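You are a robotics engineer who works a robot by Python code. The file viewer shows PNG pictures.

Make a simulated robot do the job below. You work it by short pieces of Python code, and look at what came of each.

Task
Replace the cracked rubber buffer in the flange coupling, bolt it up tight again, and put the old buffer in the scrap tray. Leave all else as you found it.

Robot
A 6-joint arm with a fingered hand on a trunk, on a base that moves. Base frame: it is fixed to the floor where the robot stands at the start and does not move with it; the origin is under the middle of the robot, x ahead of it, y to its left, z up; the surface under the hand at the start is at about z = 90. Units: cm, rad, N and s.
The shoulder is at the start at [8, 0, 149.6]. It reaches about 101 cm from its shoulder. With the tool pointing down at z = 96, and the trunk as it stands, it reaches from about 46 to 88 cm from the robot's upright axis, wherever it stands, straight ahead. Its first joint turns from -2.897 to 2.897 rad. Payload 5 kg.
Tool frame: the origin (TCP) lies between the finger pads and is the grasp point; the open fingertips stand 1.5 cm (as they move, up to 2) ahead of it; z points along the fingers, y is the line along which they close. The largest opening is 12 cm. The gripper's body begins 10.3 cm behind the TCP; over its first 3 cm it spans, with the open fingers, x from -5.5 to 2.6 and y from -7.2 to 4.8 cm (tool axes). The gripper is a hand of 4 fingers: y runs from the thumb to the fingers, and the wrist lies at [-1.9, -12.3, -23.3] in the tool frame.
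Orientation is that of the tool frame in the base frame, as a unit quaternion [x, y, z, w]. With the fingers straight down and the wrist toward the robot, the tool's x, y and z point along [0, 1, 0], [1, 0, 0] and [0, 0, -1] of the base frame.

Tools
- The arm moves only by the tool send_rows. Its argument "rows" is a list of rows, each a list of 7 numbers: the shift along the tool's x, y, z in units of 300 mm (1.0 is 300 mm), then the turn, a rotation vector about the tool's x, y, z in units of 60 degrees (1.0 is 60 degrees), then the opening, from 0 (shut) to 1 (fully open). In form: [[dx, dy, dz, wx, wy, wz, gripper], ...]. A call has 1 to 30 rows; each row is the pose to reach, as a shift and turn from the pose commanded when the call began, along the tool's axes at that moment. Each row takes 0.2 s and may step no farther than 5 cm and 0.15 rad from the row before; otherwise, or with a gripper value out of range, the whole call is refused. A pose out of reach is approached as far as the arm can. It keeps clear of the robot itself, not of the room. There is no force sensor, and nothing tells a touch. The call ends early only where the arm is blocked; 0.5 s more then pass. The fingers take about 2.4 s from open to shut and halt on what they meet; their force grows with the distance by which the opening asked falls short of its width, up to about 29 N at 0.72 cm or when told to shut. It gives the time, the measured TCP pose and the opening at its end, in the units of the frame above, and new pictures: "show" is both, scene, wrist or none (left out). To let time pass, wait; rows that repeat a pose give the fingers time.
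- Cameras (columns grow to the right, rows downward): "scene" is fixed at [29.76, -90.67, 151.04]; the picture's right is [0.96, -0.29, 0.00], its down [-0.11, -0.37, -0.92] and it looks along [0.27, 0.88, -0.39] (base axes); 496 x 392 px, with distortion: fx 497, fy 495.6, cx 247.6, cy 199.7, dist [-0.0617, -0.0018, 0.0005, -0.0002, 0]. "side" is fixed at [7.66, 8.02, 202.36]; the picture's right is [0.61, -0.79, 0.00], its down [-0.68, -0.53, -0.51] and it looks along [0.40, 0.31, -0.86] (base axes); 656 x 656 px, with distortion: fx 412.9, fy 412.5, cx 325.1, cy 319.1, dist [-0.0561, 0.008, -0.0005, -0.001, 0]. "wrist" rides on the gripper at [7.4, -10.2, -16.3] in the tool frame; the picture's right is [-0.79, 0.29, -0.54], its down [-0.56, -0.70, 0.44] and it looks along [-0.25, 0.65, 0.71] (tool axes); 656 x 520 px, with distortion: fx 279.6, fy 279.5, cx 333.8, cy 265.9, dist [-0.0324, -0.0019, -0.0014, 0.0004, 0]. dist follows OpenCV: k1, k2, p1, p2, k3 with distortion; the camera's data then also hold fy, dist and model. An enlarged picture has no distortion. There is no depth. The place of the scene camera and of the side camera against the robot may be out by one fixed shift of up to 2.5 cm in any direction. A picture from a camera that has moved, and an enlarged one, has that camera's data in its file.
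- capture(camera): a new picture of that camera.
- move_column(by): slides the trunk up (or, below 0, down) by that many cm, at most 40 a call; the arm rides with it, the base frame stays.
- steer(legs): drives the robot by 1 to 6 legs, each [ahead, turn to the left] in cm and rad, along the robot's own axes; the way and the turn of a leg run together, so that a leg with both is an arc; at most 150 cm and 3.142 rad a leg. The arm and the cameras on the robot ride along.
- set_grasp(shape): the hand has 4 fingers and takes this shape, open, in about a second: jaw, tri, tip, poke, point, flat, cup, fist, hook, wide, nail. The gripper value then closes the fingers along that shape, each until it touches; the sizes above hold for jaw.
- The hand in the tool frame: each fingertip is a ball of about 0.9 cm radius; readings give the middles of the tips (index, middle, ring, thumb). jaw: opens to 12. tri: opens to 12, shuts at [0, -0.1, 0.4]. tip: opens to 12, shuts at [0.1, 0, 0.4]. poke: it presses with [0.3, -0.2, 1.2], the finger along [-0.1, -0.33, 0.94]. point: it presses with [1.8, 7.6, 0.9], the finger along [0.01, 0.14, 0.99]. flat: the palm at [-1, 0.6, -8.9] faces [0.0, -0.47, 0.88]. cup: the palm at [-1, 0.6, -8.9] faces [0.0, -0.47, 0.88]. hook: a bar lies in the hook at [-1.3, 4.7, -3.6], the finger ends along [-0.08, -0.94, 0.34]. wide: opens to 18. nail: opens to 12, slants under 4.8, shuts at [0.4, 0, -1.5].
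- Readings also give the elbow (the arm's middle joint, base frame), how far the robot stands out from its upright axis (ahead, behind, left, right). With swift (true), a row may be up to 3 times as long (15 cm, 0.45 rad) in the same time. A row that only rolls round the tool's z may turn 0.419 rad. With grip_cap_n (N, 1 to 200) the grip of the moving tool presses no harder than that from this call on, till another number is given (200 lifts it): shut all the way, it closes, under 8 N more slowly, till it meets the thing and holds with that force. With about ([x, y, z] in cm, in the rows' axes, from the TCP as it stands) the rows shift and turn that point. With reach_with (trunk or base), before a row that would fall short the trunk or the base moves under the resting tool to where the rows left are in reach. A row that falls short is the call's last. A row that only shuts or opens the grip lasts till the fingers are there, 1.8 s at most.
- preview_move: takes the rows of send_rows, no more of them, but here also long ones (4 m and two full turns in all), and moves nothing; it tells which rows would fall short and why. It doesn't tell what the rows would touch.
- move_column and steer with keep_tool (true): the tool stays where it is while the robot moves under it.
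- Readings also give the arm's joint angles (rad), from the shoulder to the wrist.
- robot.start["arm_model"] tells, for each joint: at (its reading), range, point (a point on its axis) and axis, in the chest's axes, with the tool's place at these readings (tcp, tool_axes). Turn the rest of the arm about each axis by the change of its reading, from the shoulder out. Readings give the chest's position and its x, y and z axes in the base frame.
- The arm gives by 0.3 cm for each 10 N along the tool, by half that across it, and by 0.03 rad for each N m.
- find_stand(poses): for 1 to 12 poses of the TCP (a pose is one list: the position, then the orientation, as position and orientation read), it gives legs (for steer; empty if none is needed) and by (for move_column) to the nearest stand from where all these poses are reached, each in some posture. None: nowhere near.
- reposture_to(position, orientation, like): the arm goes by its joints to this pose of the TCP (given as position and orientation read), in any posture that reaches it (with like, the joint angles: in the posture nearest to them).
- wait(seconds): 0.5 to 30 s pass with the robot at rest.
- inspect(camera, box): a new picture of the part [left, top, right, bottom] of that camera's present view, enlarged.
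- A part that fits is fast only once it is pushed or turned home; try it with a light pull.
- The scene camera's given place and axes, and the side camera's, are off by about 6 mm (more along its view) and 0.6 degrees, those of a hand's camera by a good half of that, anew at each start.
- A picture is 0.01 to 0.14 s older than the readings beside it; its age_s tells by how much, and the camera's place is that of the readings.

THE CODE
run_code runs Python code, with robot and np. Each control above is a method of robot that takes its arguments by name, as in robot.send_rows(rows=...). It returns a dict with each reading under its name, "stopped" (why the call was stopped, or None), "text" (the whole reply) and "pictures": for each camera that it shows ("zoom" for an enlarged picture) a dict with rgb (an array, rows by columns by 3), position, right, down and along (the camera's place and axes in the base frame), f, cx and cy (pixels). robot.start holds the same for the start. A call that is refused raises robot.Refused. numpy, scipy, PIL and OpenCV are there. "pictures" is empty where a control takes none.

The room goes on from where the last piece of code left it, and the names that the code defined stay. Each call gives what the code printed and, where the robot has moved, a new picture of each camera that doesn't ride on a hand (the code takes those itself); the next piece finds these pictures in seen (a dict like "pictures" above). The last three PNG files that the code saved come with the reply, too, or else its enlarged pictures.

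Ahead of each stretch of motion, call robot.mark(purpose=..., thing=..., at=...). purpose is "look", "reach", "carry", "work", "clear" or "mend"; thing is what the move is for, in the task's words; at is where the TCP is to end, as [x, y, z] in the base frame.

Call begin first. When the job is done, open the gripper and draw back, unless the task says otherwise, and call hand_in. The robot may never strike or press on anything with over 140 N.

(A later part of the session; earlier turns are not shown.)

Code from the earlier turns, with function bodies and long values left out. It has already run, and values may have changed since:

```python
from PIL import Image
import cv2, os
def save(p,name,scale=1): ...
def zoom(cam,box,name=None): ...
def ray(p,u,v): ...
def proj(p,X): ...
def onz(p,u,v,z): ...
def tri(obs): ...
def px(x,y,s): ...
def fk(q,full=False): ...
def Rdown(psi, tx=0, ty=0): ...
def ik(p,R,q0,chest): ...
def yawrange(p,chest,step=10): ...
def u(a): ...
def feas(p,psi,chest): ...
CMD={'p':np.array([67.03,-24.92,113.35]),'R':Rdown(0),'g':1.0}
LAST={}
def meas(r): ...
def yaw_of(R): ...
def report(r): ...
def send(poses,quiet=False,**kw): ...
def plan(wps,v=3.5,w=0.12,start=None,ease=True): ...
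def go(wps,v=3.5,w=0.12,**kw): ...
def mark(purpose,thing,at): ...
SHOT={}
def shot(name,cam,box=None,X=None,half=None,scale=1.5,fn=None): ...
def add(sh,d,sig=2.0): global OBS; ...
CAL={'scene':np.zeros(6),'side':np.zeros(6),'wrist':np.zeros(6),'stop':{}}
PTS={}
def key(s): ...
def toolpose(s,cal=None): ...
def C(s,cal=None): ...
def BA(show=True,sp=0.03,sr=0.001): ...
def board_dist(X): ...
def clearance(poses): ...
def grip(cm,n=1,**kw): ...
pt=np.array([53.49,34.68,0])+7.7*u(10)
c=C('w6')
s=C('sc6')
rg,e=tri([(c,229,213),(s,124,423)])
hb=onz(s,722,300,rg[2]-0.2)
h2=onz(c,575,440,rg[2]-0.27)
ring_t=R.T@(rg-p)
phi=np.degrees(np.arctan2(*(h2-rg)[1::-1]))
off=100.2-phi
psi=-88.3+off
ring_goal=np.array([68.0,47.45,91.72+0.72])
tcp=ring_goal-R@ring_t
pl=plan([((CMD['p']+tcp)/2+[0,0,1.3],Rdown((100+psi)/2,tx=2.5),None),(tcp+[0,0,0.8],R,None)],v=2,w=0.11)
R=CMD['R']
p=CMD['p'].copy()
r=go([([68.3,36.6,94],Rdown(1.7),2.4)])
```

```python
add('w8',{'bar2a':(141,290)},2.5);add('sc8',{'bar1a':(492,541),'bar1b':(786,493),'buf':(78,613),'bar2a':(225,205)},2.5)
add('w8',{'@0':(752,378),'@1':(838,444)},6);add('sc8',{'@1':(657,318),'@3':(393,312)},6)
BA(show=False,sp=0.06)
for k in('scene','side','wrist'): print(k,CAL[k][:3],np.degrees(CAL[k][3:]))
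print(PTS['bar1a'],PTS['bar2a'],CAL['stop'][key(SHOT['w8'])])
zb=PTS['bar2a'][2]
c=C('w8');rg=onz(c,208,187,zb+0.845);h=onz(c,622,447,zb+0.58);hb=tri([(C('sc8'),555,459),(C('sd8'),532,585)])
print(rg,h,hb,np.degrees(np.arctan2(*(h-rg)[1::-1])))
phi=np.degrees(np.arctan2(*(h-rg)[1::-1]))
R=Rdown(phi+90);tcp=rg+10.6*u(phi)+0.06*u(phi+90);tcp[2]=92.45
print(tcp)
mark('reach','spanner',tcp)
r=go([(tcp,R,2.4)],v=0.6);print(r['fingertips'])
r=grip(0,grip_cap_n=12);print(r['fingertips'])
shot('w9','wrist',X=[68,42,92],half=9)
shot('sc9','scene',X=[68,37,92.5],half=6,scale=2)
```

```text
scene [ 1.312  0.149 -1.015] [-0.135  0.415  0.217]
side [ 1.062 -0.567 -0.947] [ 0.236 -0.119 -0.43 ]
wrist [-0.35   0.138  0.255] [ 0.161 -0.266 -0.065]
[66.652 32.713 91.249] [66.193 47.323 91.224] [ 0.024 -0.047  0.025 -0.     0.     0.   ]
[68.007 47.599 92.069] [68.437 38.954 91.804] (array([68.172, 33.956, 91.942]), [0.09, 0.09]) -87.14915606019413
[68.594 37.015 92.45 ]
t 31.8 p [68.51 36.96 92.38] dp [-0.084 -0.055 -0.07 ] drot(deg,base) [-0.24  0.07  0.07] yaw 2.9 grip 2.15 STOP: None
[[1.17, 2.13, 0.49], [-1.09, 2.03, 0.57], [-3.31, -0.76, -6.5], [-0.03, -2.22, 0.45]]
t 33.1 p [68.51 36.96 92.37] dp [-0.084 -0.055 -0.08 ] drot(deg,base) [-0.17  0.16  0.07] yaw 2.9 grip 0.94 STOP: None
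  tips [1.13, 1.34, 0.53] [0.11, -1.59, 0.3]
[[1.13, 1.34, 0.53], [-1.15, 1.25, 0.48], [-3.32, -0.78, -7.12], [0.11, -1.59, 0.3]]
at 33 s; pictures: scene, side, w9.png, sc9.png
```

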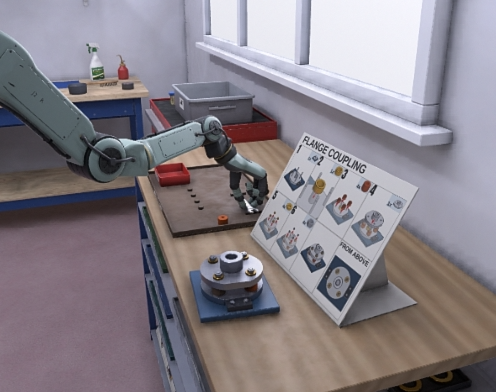

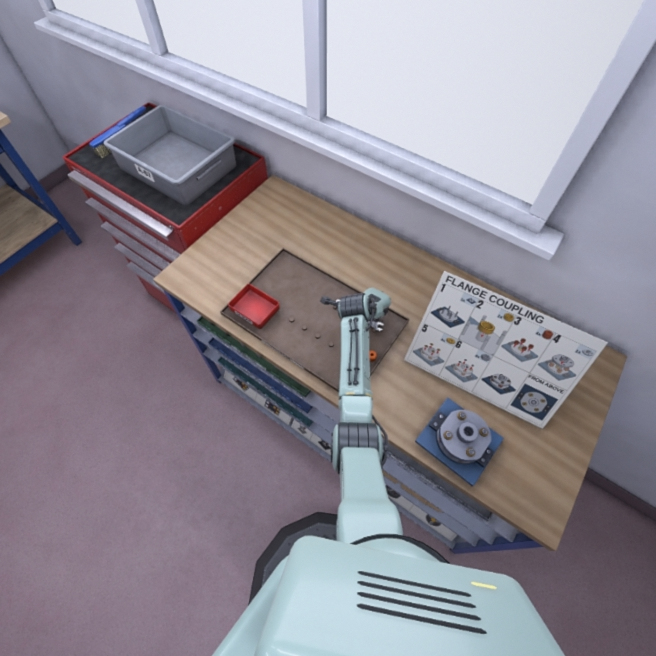

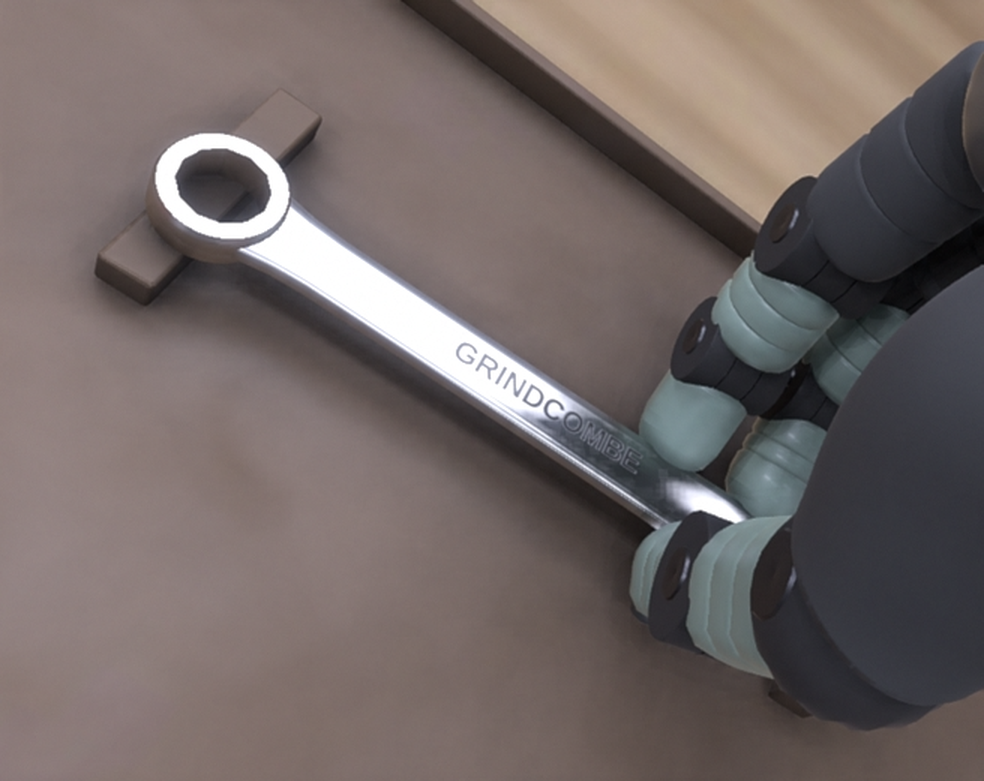

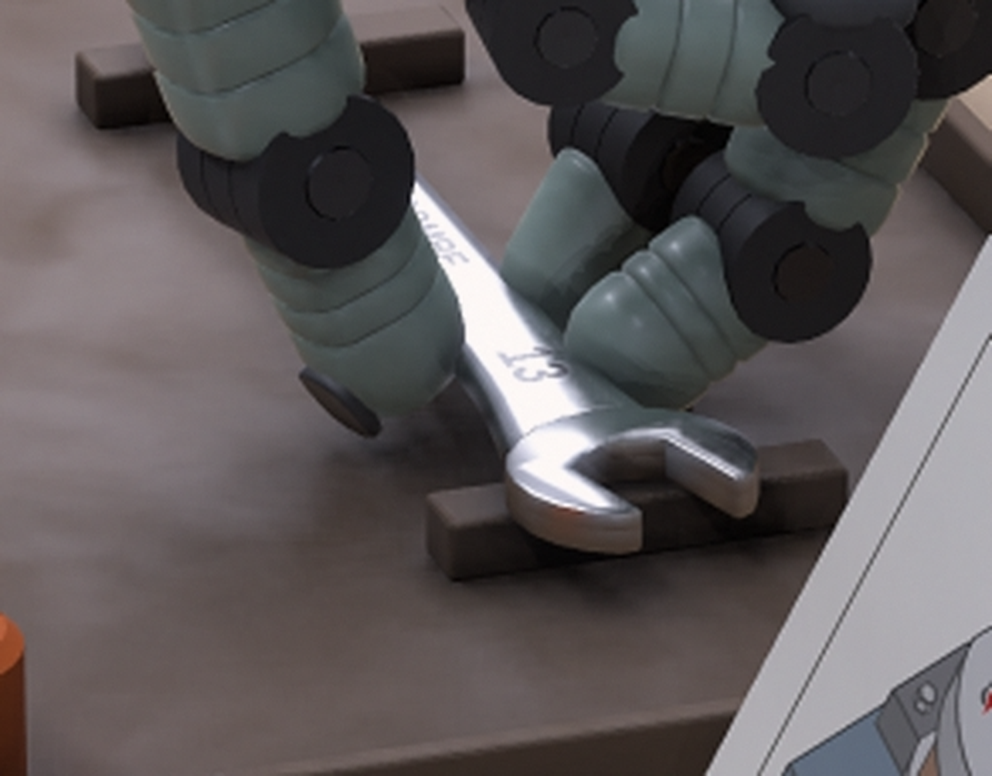

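```python
c=C('w9');s=C('sc9');p,R=meas(LAST['r'])
E,e=tri([(c,630,460),(s,455,261)]);print('E',E,e)
m,e=tri([(c,772,478),(s,640,340)]);print('middle',m,e,p+R@np.array(LAST['r']['fingertips'][1]))
for i in(0,1,3):
    X=p+R@np.array(LAST['r']['fingertips'][i]);print(i,X,proj(s,X),proj(c,X))
def overlay(name,curves,fn='ov.png',crop=None,k=1):
    s=SHOT[name];c=C(s);im=Image.fromarray(s['rgb']).resize((int(s['rgb'].shape[1]*s['scale']*k),int(s['rgb'].shape[0]*s['scale']*k)),Image.LANCZOS)
    a=np.array(im).copy()
    for X in curves:
        q=(proj(c,X)+.5)*k-.5
        if len(q)==1: cv2.drawMarker(a,tuple(int(round(v)) for v in q[0]),(255,0,0),cv2.MARKER_CROSS,10,1)
        else: cv2.polylines(a,[np.round(q*16).astype(np.int32)],False,(255,0,0),1,cv2.LINE_AA,4)
    if crop is not None: a=a[int(crop[1]*k):int(crop[3]*k),int(crop[0]*k):int(crop[2]*k)]
    Image.fromarray(a).save(fn)
def circ(cn,r,n=(0,0,1),N=48,ph=0):
    n=np.array(n,float);n/=np.linalg.norm(n);a=np.array([1.,0,0]) if abs(n[0])<.9 else np.array([0,1.,0]);a-=n*(a@n);a/=np.linalg.norm(a);b=np.cross(n,a)
    t=np.radians(ph)+np.linspace(0,2*np.pi,N+1);return np.array(cn)+r*(np.outer(np.cos(t),a)+np.outer(np.sin(t),b))
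def tips(name,rad=(0.9,0.9,0.9,1.03),which=(0,1,3)):
    s=SHOT[name];p,R=toolpose(s);o=C(s)['position'];out=[]
    for i in which:
        X=p+R@np.array(s['r']['fingertips'][i]);out+=[circ(X,rad[i],X-o),X[None]]
    return out
overlay('sc9',tips('sc9'),'a.png');overlay('w9',tips('w9'),'b.png')
```

```text
E [68.393 38.733 91.929] [0.07, 0.07]
middle [69.93  35.798 91.968] [0.02, 0.02] [69.816 35.874 91.89 ]
0 [69.789 38.155 91.833] [[573.646 275.542]] [[678.676 422.044]]
1 [69.816 35.874 91.89 ] [[630.676 342.926]] [[764.794 482.354]]
3 [66.916 36.988 92.074] [[373.226 322.19 ]] [[678.302 568.001]]
at 33 s; pictures: a.png, b.png
```

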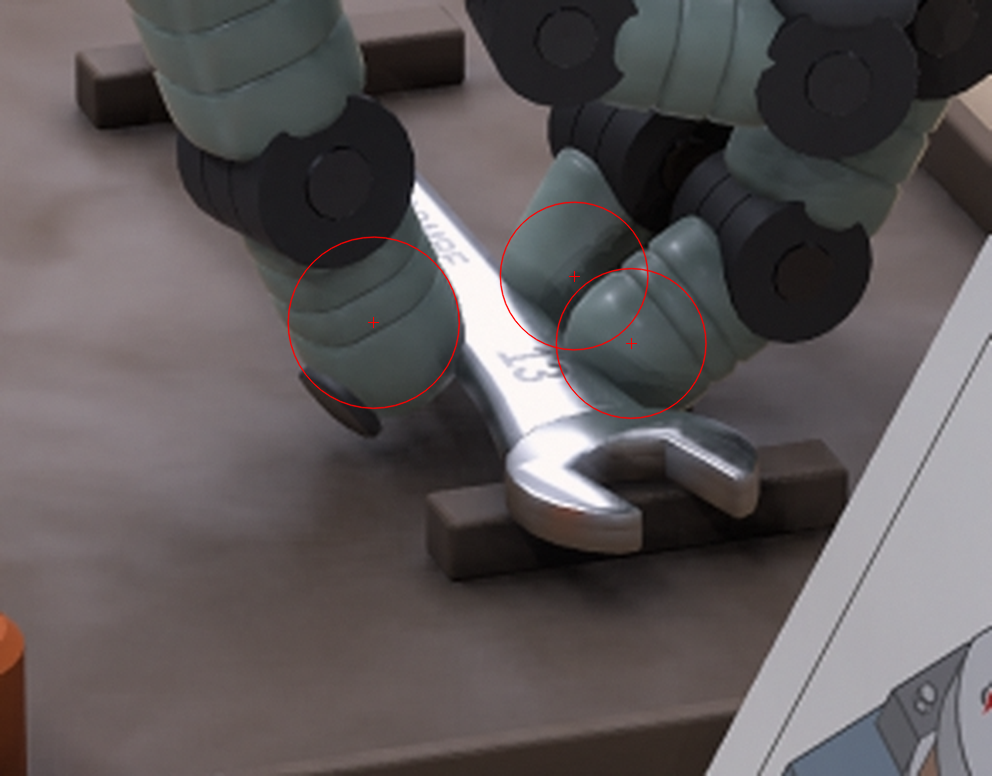

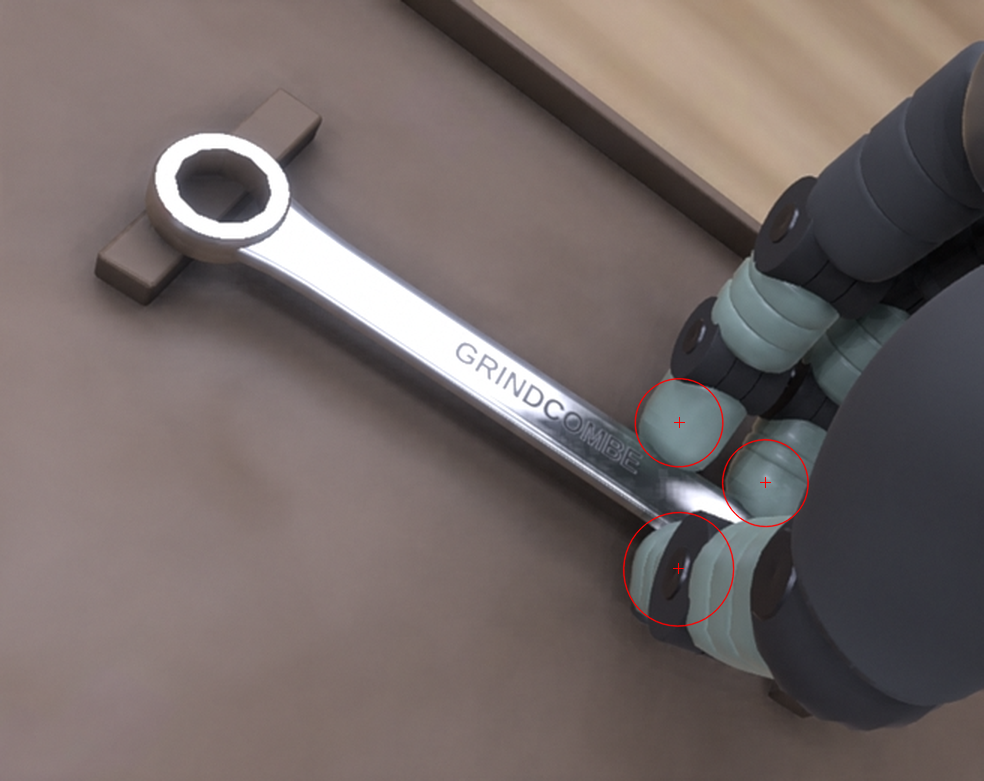

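```python
c=C('w9');rg=onz(c,217,186,92.16);p,R=meas(LAST['r']);ring_t=R.T@(rg-p);print(ring_t)
mark('carry','spanner',[43.7,-16,100.2])
p0=CMD['p'].copy()
r=go([(p0+[0,0,2.5],None,None)],v=1.0);print(r['fingertips'])
shot('w10','wrist',X=rg+[0,-5,2.5],half=9)
assert r['grip_width']>0.7
R=Rdown(-32);tcp=np.r_[PTS['A'][:2],99.9]-R@ring_t
pl=plan([([60,29,102],-2,None),([50,8,105],-16,None),(tcp+[0.3,1,2.6],-31,None),(tcp,R,None)],v=[3,4,3.5,1.5])
clearance(pl)
r=send(pl);print(r['fingertips'],r['joint angles'])
X=PTS['A']+[1.5,1.5,0.5]
shot('w11','wrist',X=X,half=7)
shot('sd11','side',X=X,half=7)
shot('sc11','scene',X=X,half=7,scale=2)
```

```text
[10.563 -0.162  0.181]
t 34.4 p [68.51 37.02 94.94] dp [-0.084  0.005 -0.01 ] drot(deg,base) [-0.17  0.16  0.07] yaw 2.9 grip 0.0 STOP: None
[[1.08, 0.79, 0.53], [-1.17, 0.57, 0.46], [-3.29, -0.74, -6.53], [0.02, -0.75, 0.39]]
Traceback (most recent call last):
  File "code27", line 7, in <module>
    assert r['grip_width']>0.7
           ^^^^^^^^^^^^^^^^^^^
AssertionError
at 34 s; pictures: scene, side, w10.png
```

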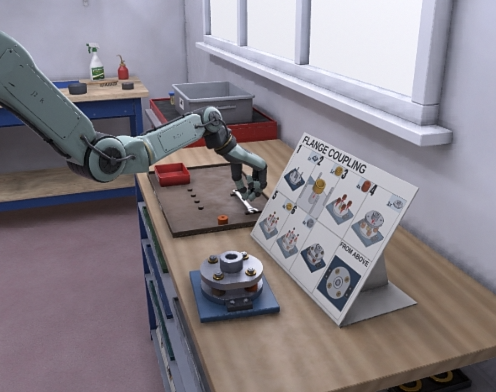

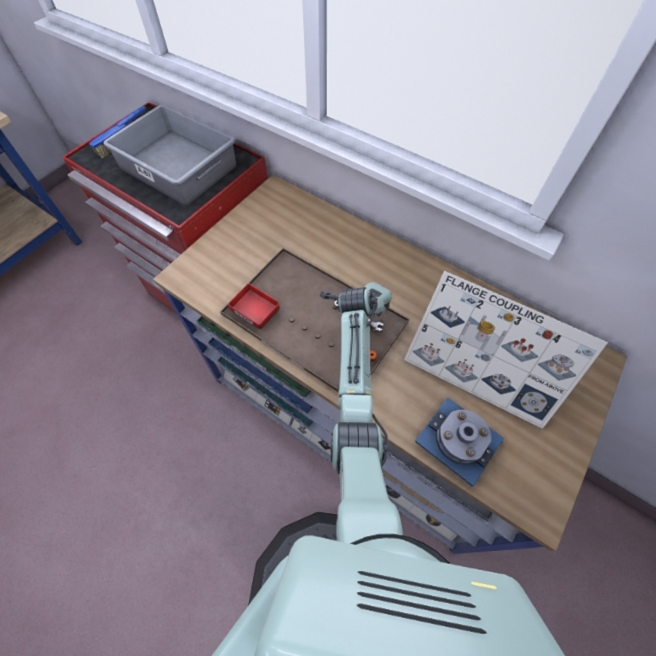

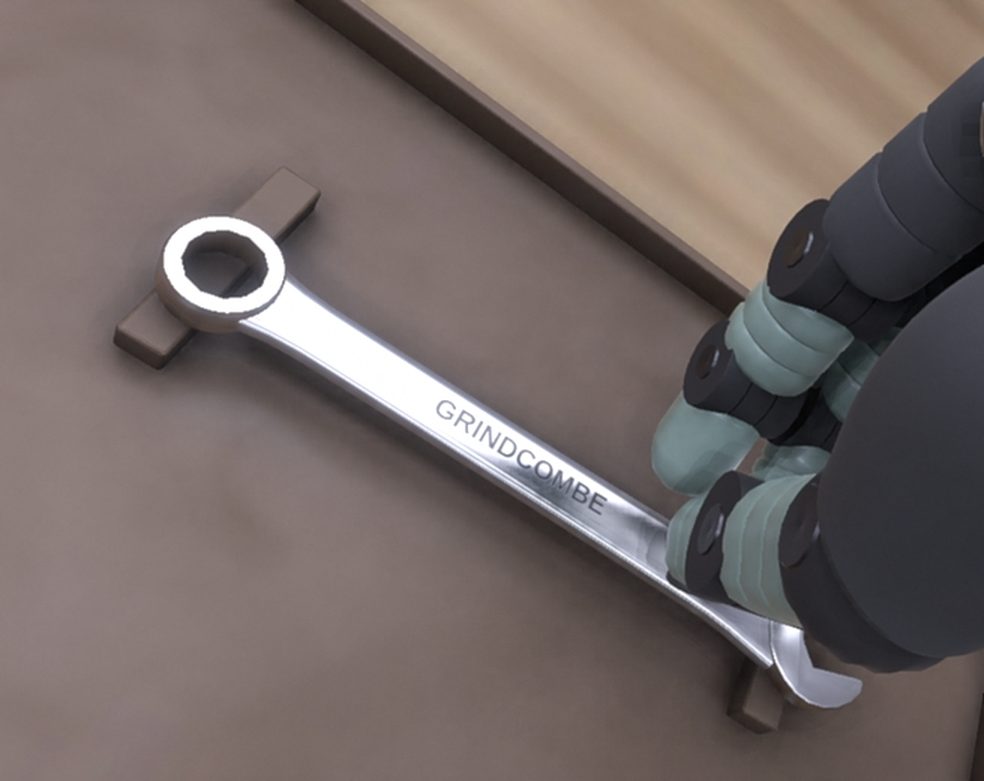

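```python
c=C('w10');print('ring',onz(c,224,265,92.16),'was',rg,' E',onz(c,596,502,91.93),'was',onz(C('w9'),630,460,91.93))
shot('sc10','scene',X=[68.5,35,92.5],half=4.2,scale=2)
shot('w10z','wrist',X=[67.5,47.3,91.7],half=3)
```

```text
ring [67.938 47.525 92.16 ] was [67.81 47.5  92.16]  E [68.432 38.764 91.93 ] was [68.31  38.745 91.93 ]
at 34 s; pictures: sc10.png, w10z.png
```

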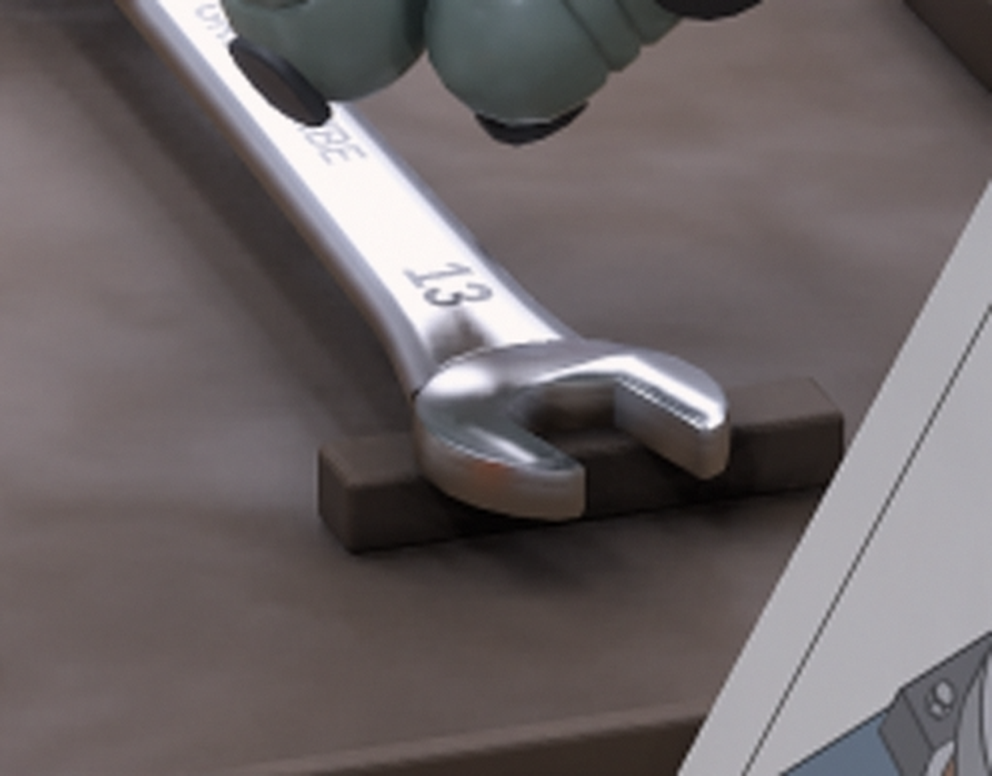

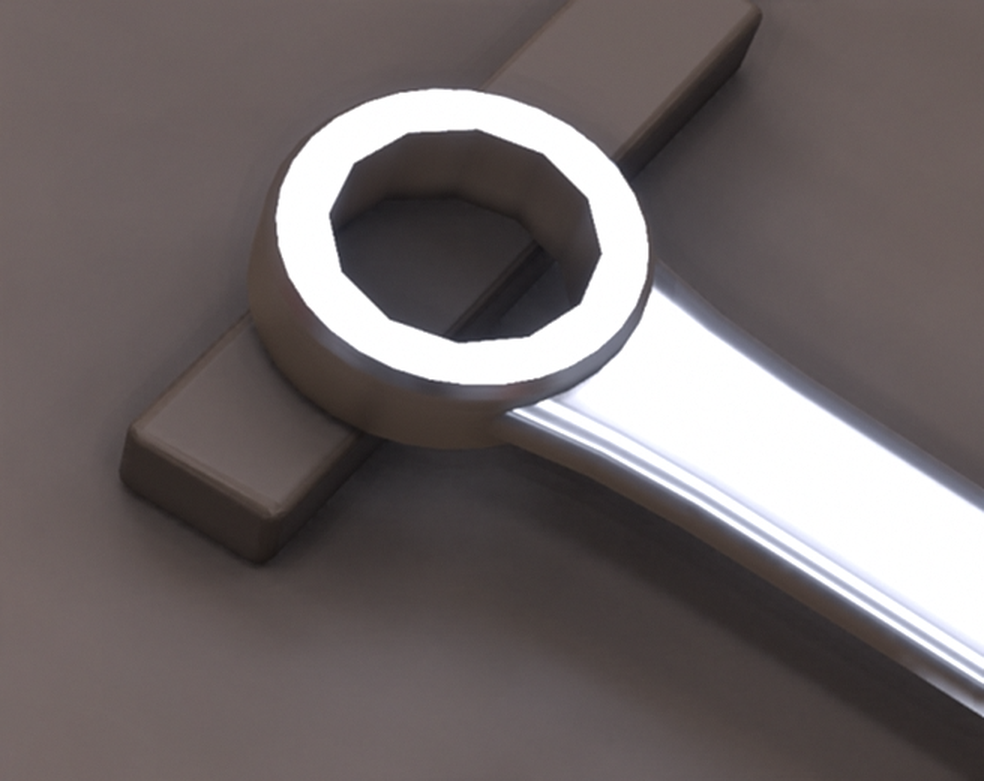

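```python
rg=np.array([67.92,47.52,92.16]);phi=-86.8
R=Rdown(phi+90,tx=-2);tcp=rg+8.9*u(phi)+0.12*u(phi+90);tcp[2]=92.25
mark('mend','spanner',tcp)
r=go([(tcp+[0,0,1.7],R,2.2),(tcp,R,2.2)],v=[0.7,0.5]);print(r['fingertips'])
r=grip(0,grip_cap_n=5);print(r['fingertips'])
shot('sc11','scene',X=[68,38,92.5],half=5,scale=2)
r=go([(tcp+[0,0,0.6],R,None)],v=0.2);print(r['fingertips'])
shot('sc12','scene',X=[68,38,92.5],half=5,scale=2)
shot('w12','wrist',X=[68,42,92.5],half=8)
```

```text
t 36.3 p [68.49 38.7  92.29] dp [-0.047  0.059  0.04 ] drot(deg,base) [-0.05 -0.11 -0.2 ] yaw 3.0 grip 1.93 STOP: None
[[1.08, 2.0, 0.56], [-1.18, 1.95, 0.51], [-3.3, -0.8, -6.62], [-0.02, -2.06, 0.33]]
t 37.6 p [68.46 38.68 92.25] dp [-0.077  0.039  0.   ] drot(deg,base) [-0.05 -0.11 -0.2 ] yaw 3.0 grip 0.91 STOP: None
  tips [1.19, 1.31, 0.47] [0.05, -1.47, 0.28]
[[1.19, 1.31, 0.47], [-1.19, 1.45, 0.45], [-3.32, -0.87, -7.15], [0.05, -1.47, 0.28]]
t 38.9 p [68.33 38.63 92.82] dp [-0.207 -0.011 -0.03 ] drot(deg,base) [-0.05 -0.11 -0.2 ] yaw 3.0 grip 0.9 STOP: None
[[1.19, 1.31, 0.47], [-1.19, 1.45, 0.45], [-3.32, -0.6, -7.58], [0.05, -1.47, 0.28]]
at 39 s; pictures: scene, side, sc11.png, sc12.png, w12.png
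```

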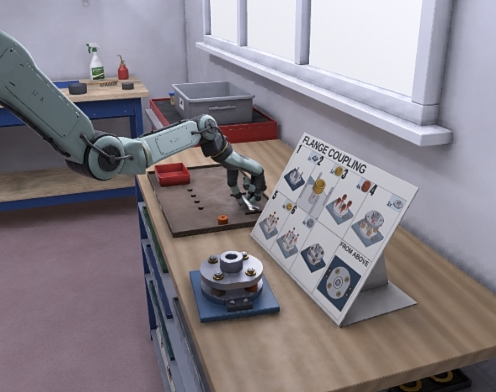

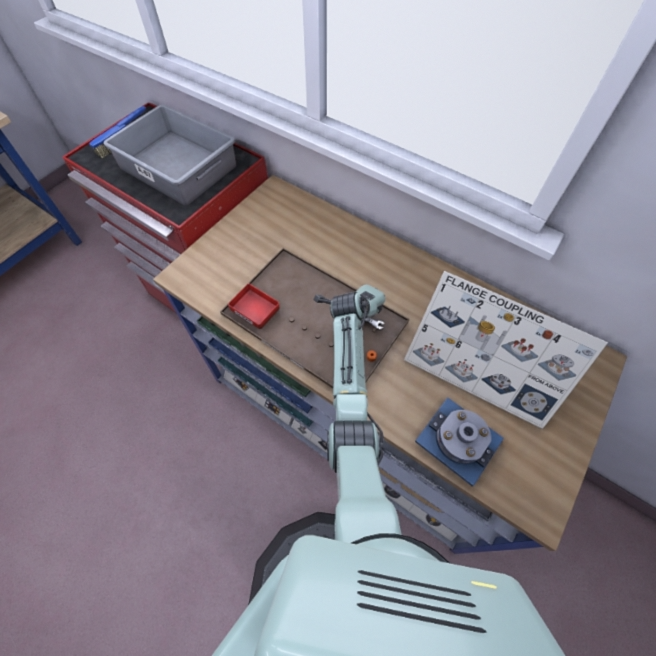

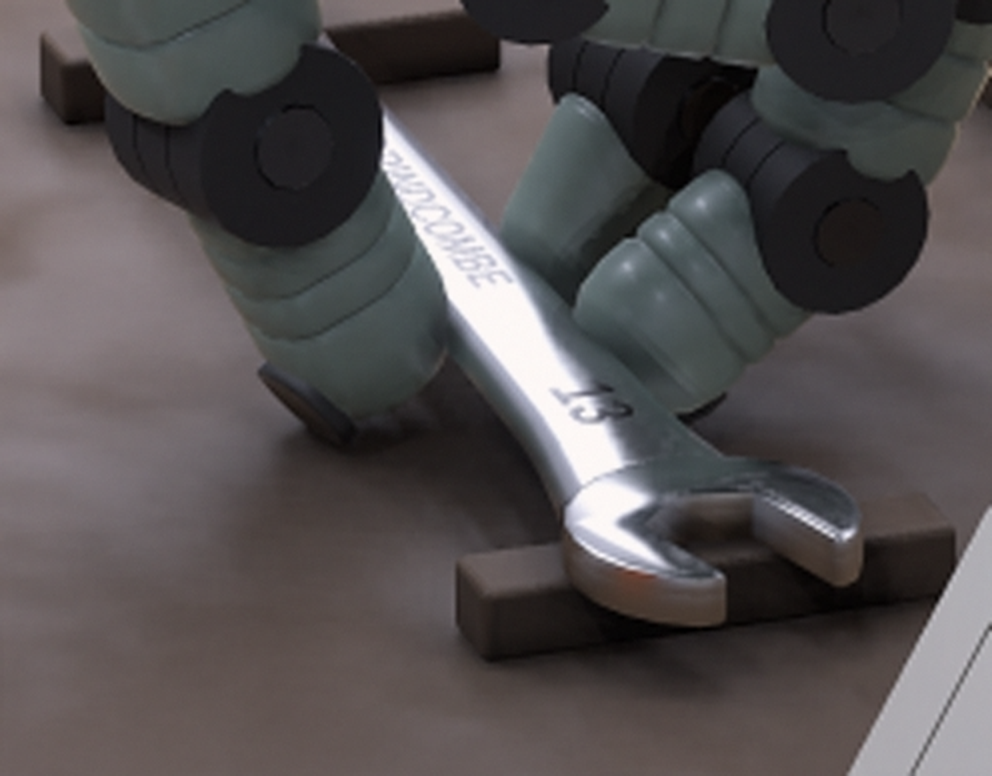

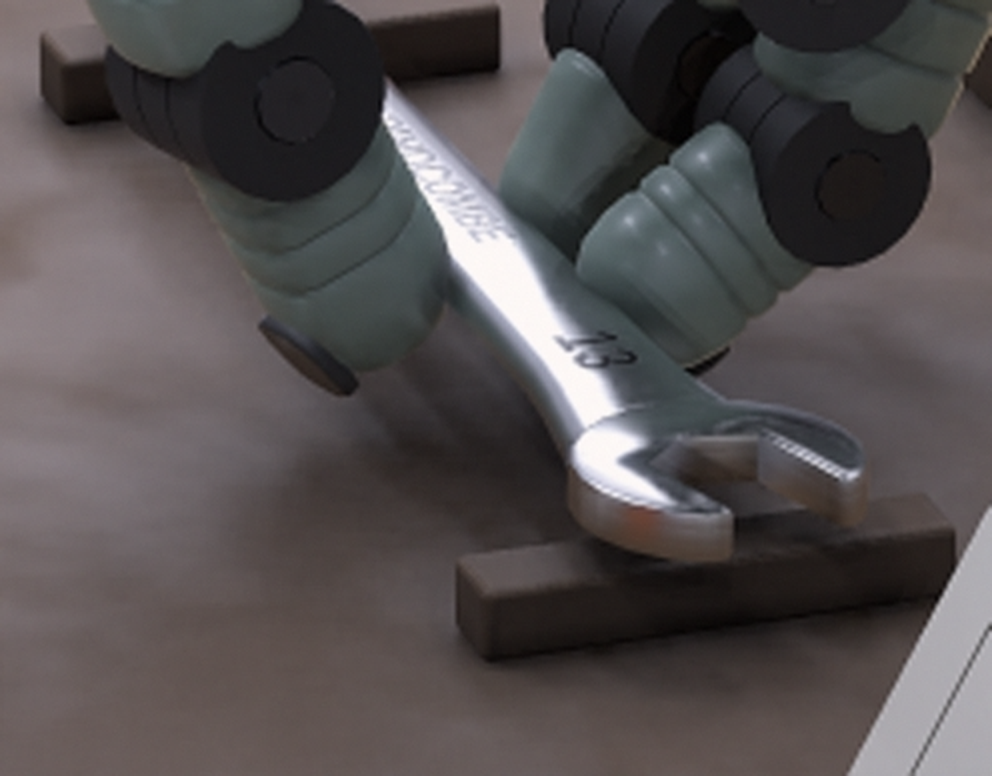

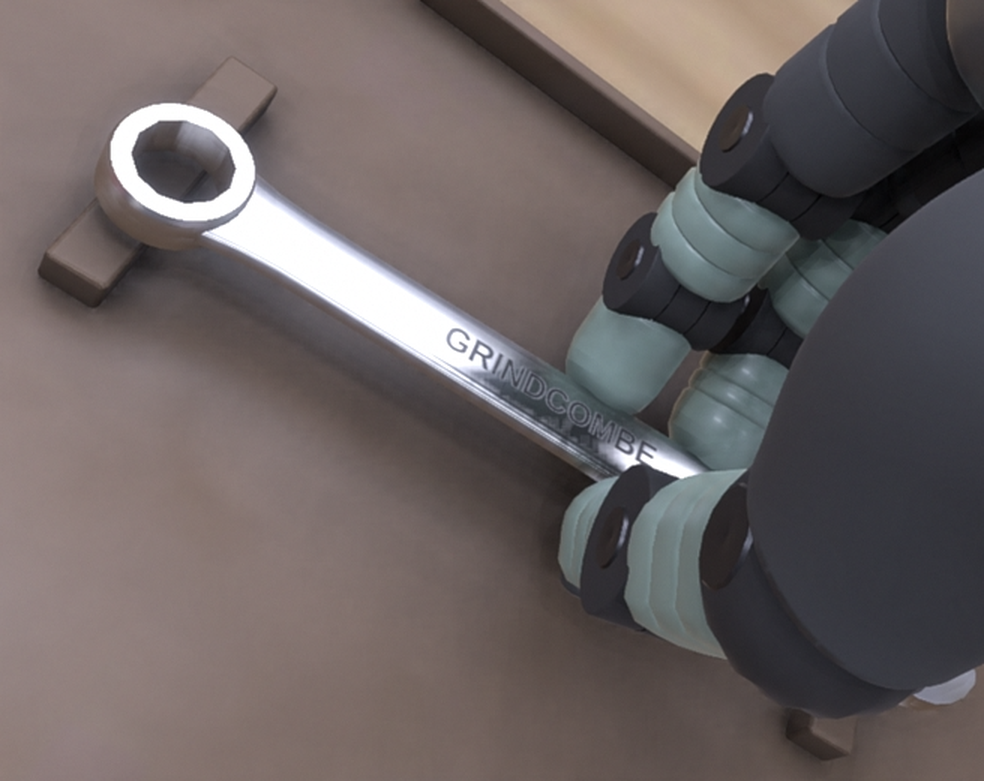

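```python
mark('carry','spanner',CMD['p'])
r=grip(0,grip_cap_n=9);print(r['fingertips'])
shot('sc13','scene',X=[68,38,92.5],half=5,scale=1.2)
t=np.array(r['fingertips'])
if r['grip_width']>0.75:
    r=grip(0,grip_cap_n=14);print(r['fingertips'])
    shot('sc14','scene',X=[68,38,92.5],half=5,scale=1.2)
shot('w14','wrist',X=[68,42,92.5],half=8)
```

```text
t 39.6 p [68.33 38.63 92.81] dp [-0.207 -0.011 -0.04 ] drot(deg,base) [-0.05 -0.11 -0.2 ] yaw 3.0 grip 0.75 STOP: None
  tips [1.11, 1.32, 0.49] [-0.03, -1.51, 0.43]
[[1.11, 1.32, 0.49], [-1.24, 1.47, 0.53], [-3.31, -0.52, -7.71], [-0.03, -1.51, 0.43]]
at 40 s; pictures: scene, side, sc13.png, w14.png
```

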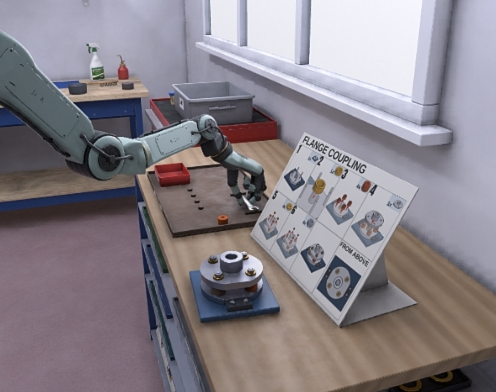

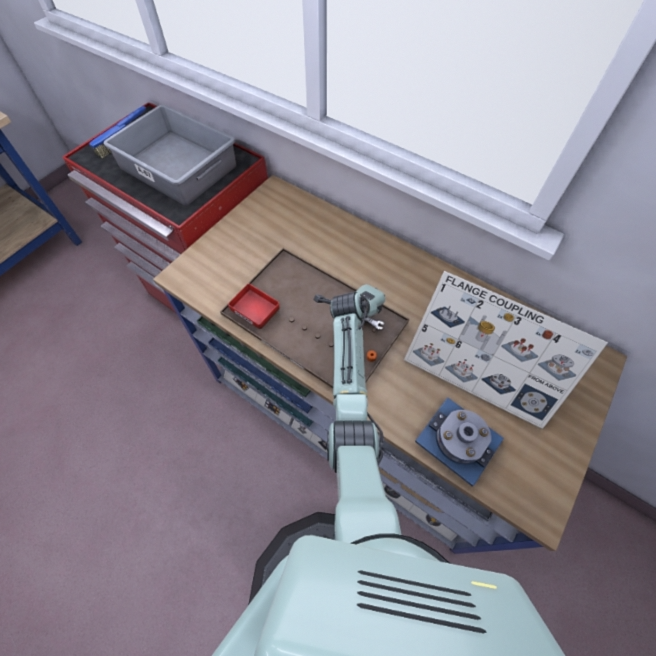

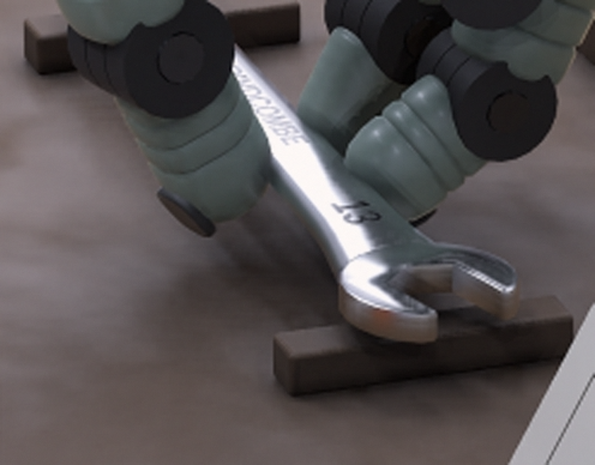

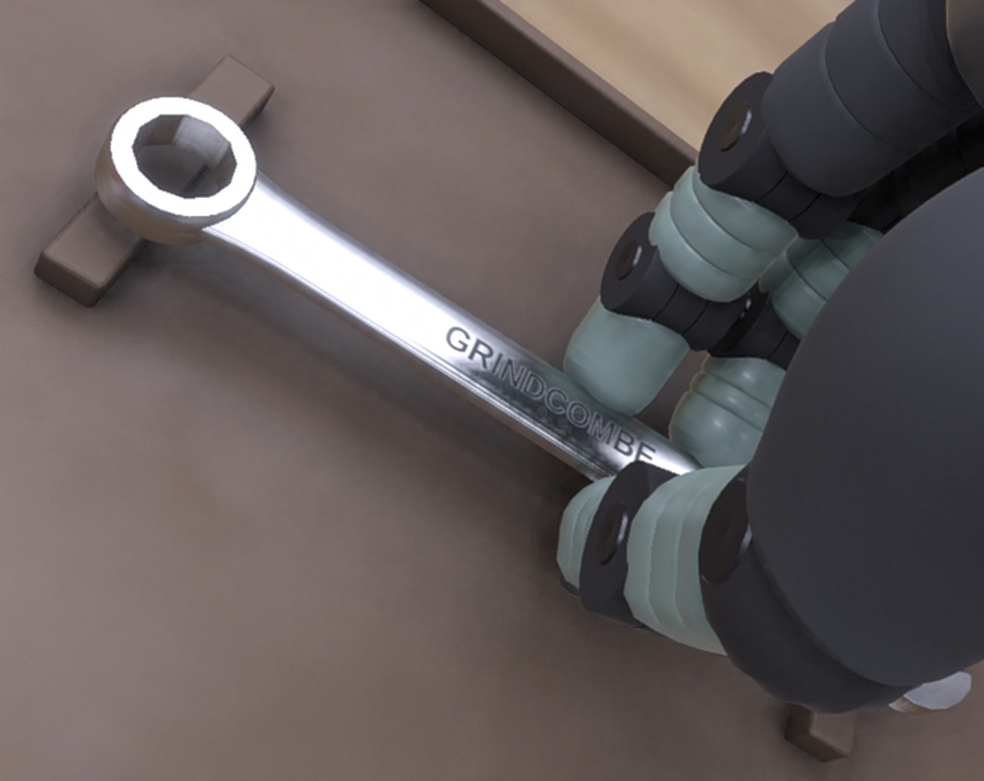

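```python
r=grip(0,grip_cap_n=14);print(r['fingertips'])
shot('sc15','scene',X=[68,38,92.5],half=5,scale=1.2)
shot('w15','wrist',X=[68,42,92.5],half=8)
```

```text
t 40.2 p [68.33 38.63 92.82] dp [-0.207 -0.011 -0.03 ] drot(deg,base) [-0.05 -0.11 -0.2 ] yaw 3.0 grip 0.92 STOP: None
  tips [1.07, 1.31, 0.39] [0.1, -1.46, 0.28]
[[1.07, 1.31, 0.39], [-1.07, 1.39, 0.43], [-3.36, -0.56, -7.86], [0.1, -1.46, 0.28]]
at 40 s; pictures: scene, side, sc15.png, w15.png
```

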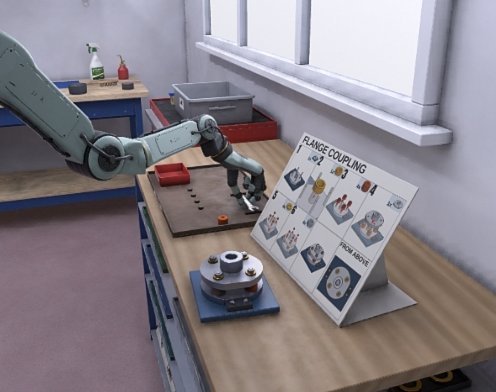

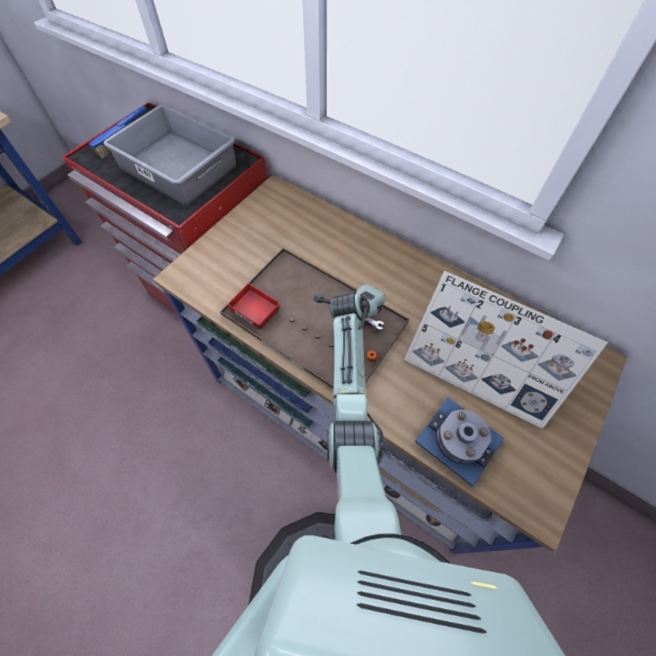

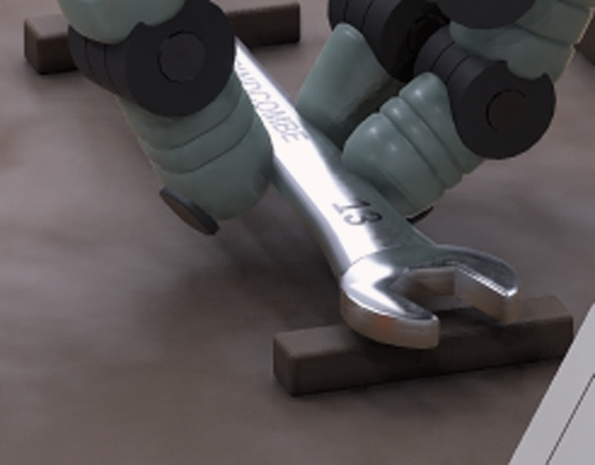

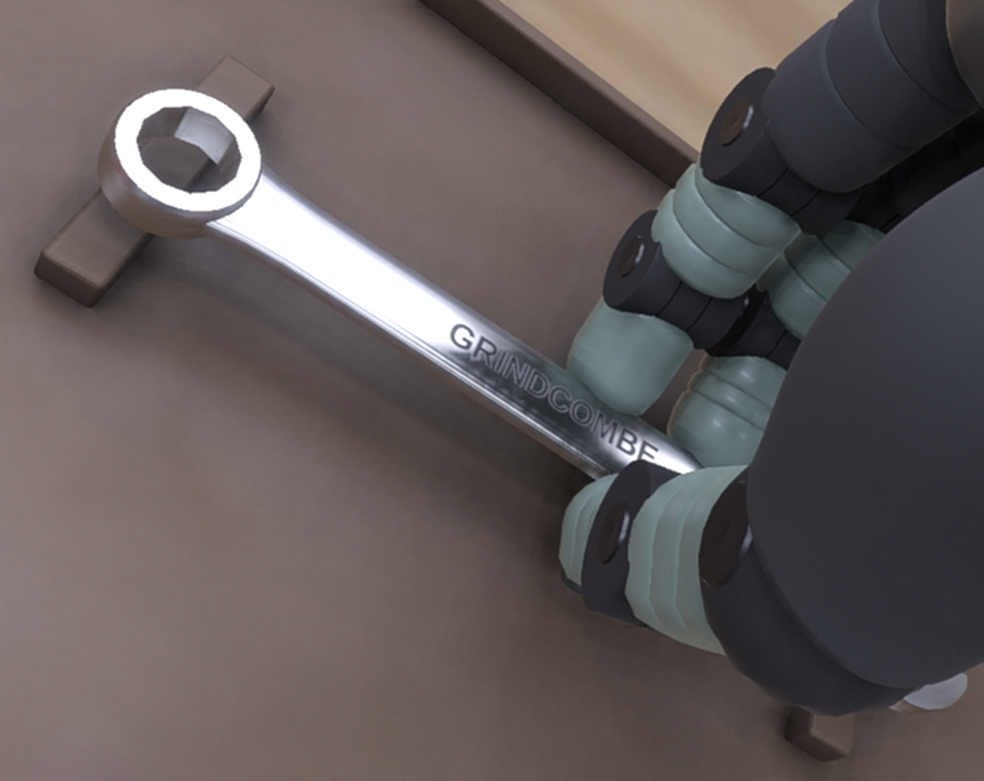

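```python
r=robot.wait(seconds=2);LAST['r']=r;report(r);print(r['fingertips'])
shot('sc16','scene',X=[68,38,92.5],half=5,scale=1.2)
shot('w16','wrist',X=[68,42,92.5],half=8)
```

```text
t 42.2 p [68.33 38.63 92.81] dp [-0.207 -0.011 -0.04 ] drot(deg,base) [-0.05 -0.11 -0.2 ] yaw 3.0 grip 0.91 STOP: None
[[1.07, 1.31, 0.39], [-1.15, 1.35, 0.55], [-3.36, -0.56, -7.86], [0.1, -1.46, 0.28]]
at 42 s; pictures: scene, side, sc16.png, w16.png
```

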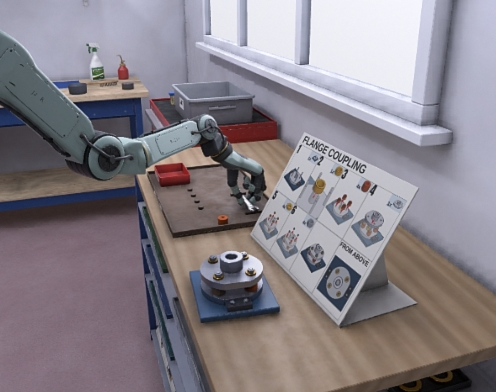

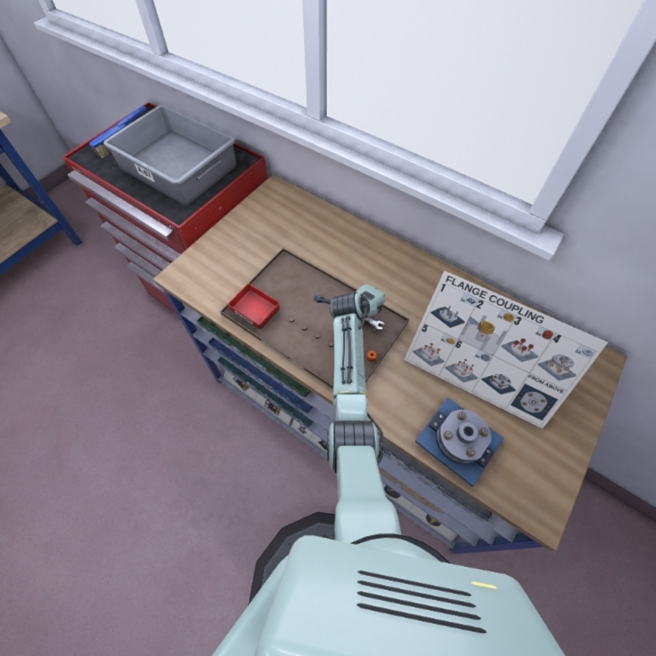

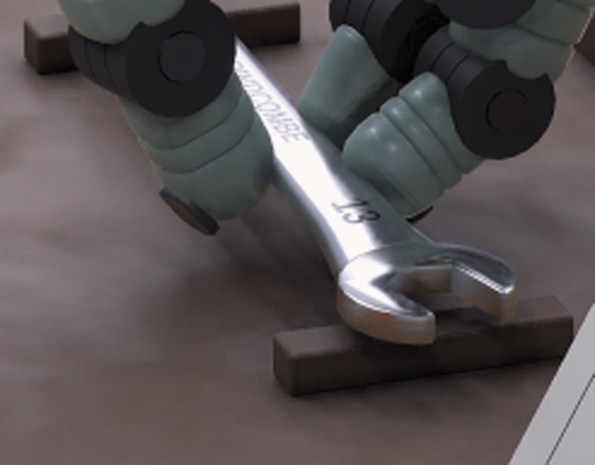

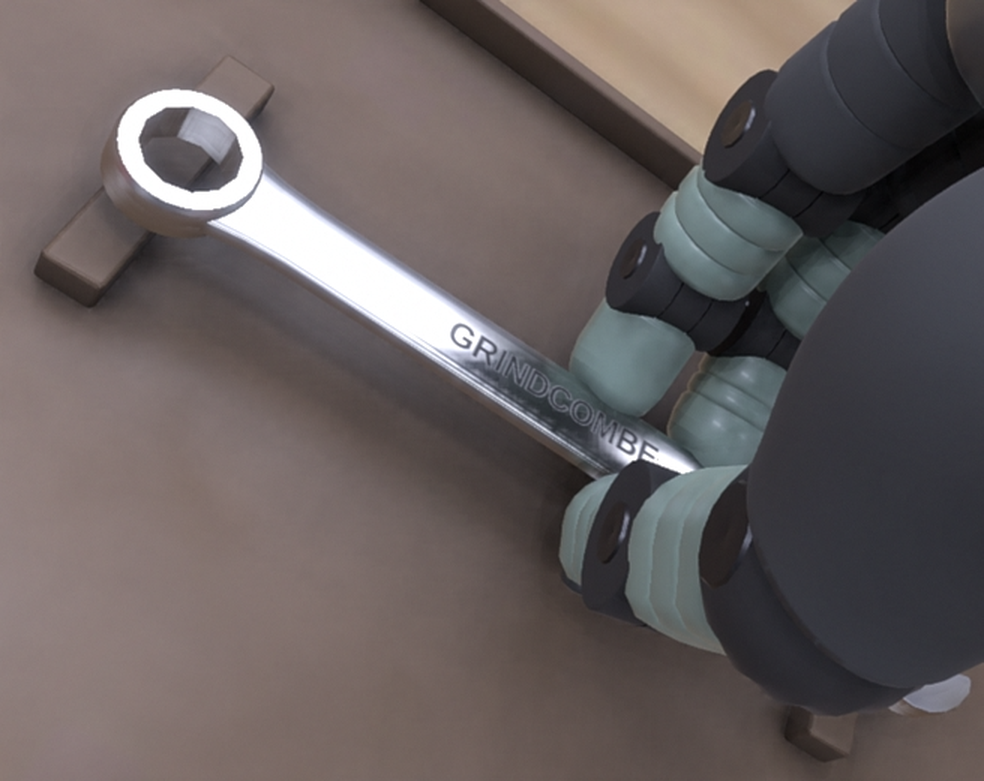

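```python
c=C('w16');rg=onz(c,190,149,92.8);p,R=toolpose(SHOT['w16']);ring_t=R.T@(rg-p);print(ring_t)
R=Rdown(-32,tx=-2);tcp=np.r_[PTS['A'][:2],99.8]-R@ring_t
mark('carry','spanner',tcp)
p0=CMD['p'].copy()
pl=plan([(p0+[-1,-0.5,3],None,None),([59,28,101.5],Rdown(-3,tx=-2),None),([50,8,104.5],Rdown(-17,tx=-2),None),(tcp+[0.3,1,2.6],Rdown(-31,tx=-2),None),(tcp,R,None)],v=[1.6,3,3.5,3,1.3])
clearance(pl)
r=send(pl);print(r['fingertips'],r['joint angles'])
X=PTS['A']+[1.5,1.5,0.5]
shot('w17','wrist',X=X,half=7)
shot('sd17','side',X=X+[-2,-3,0],half=7)
shot('sc17','scene',X=X+[-2,-3,0],half=7,scale=2)
```

```text
[8.967 0.191 0.008]
clear wrist/hand/cam [17.32   3.142 26.942] ik err 0.0 q end [ 0.363 -0.228  0.     2.322 -0.124 -1.425  0.171]
t 47.3 p [ 44.43 -14.37  99.77] dp [-0.006  0.131 -0.032] drot(deg,base) [0.14 0.27 0.15] yaw -31.8 grip 0.92 STOP: None
[[1.07, 1.31, 0.39], [-1.05, 1.44, 0.54], [-3.36, -0.56, -7.86], [-0.14, -1.32, 0.25]] [0.367, -0.223, 0.0, 2.32, -0.117, -1.429, 0.166]
at 47 s; pictures: scene, side, w17.png, sd17.png, sc17.png
```

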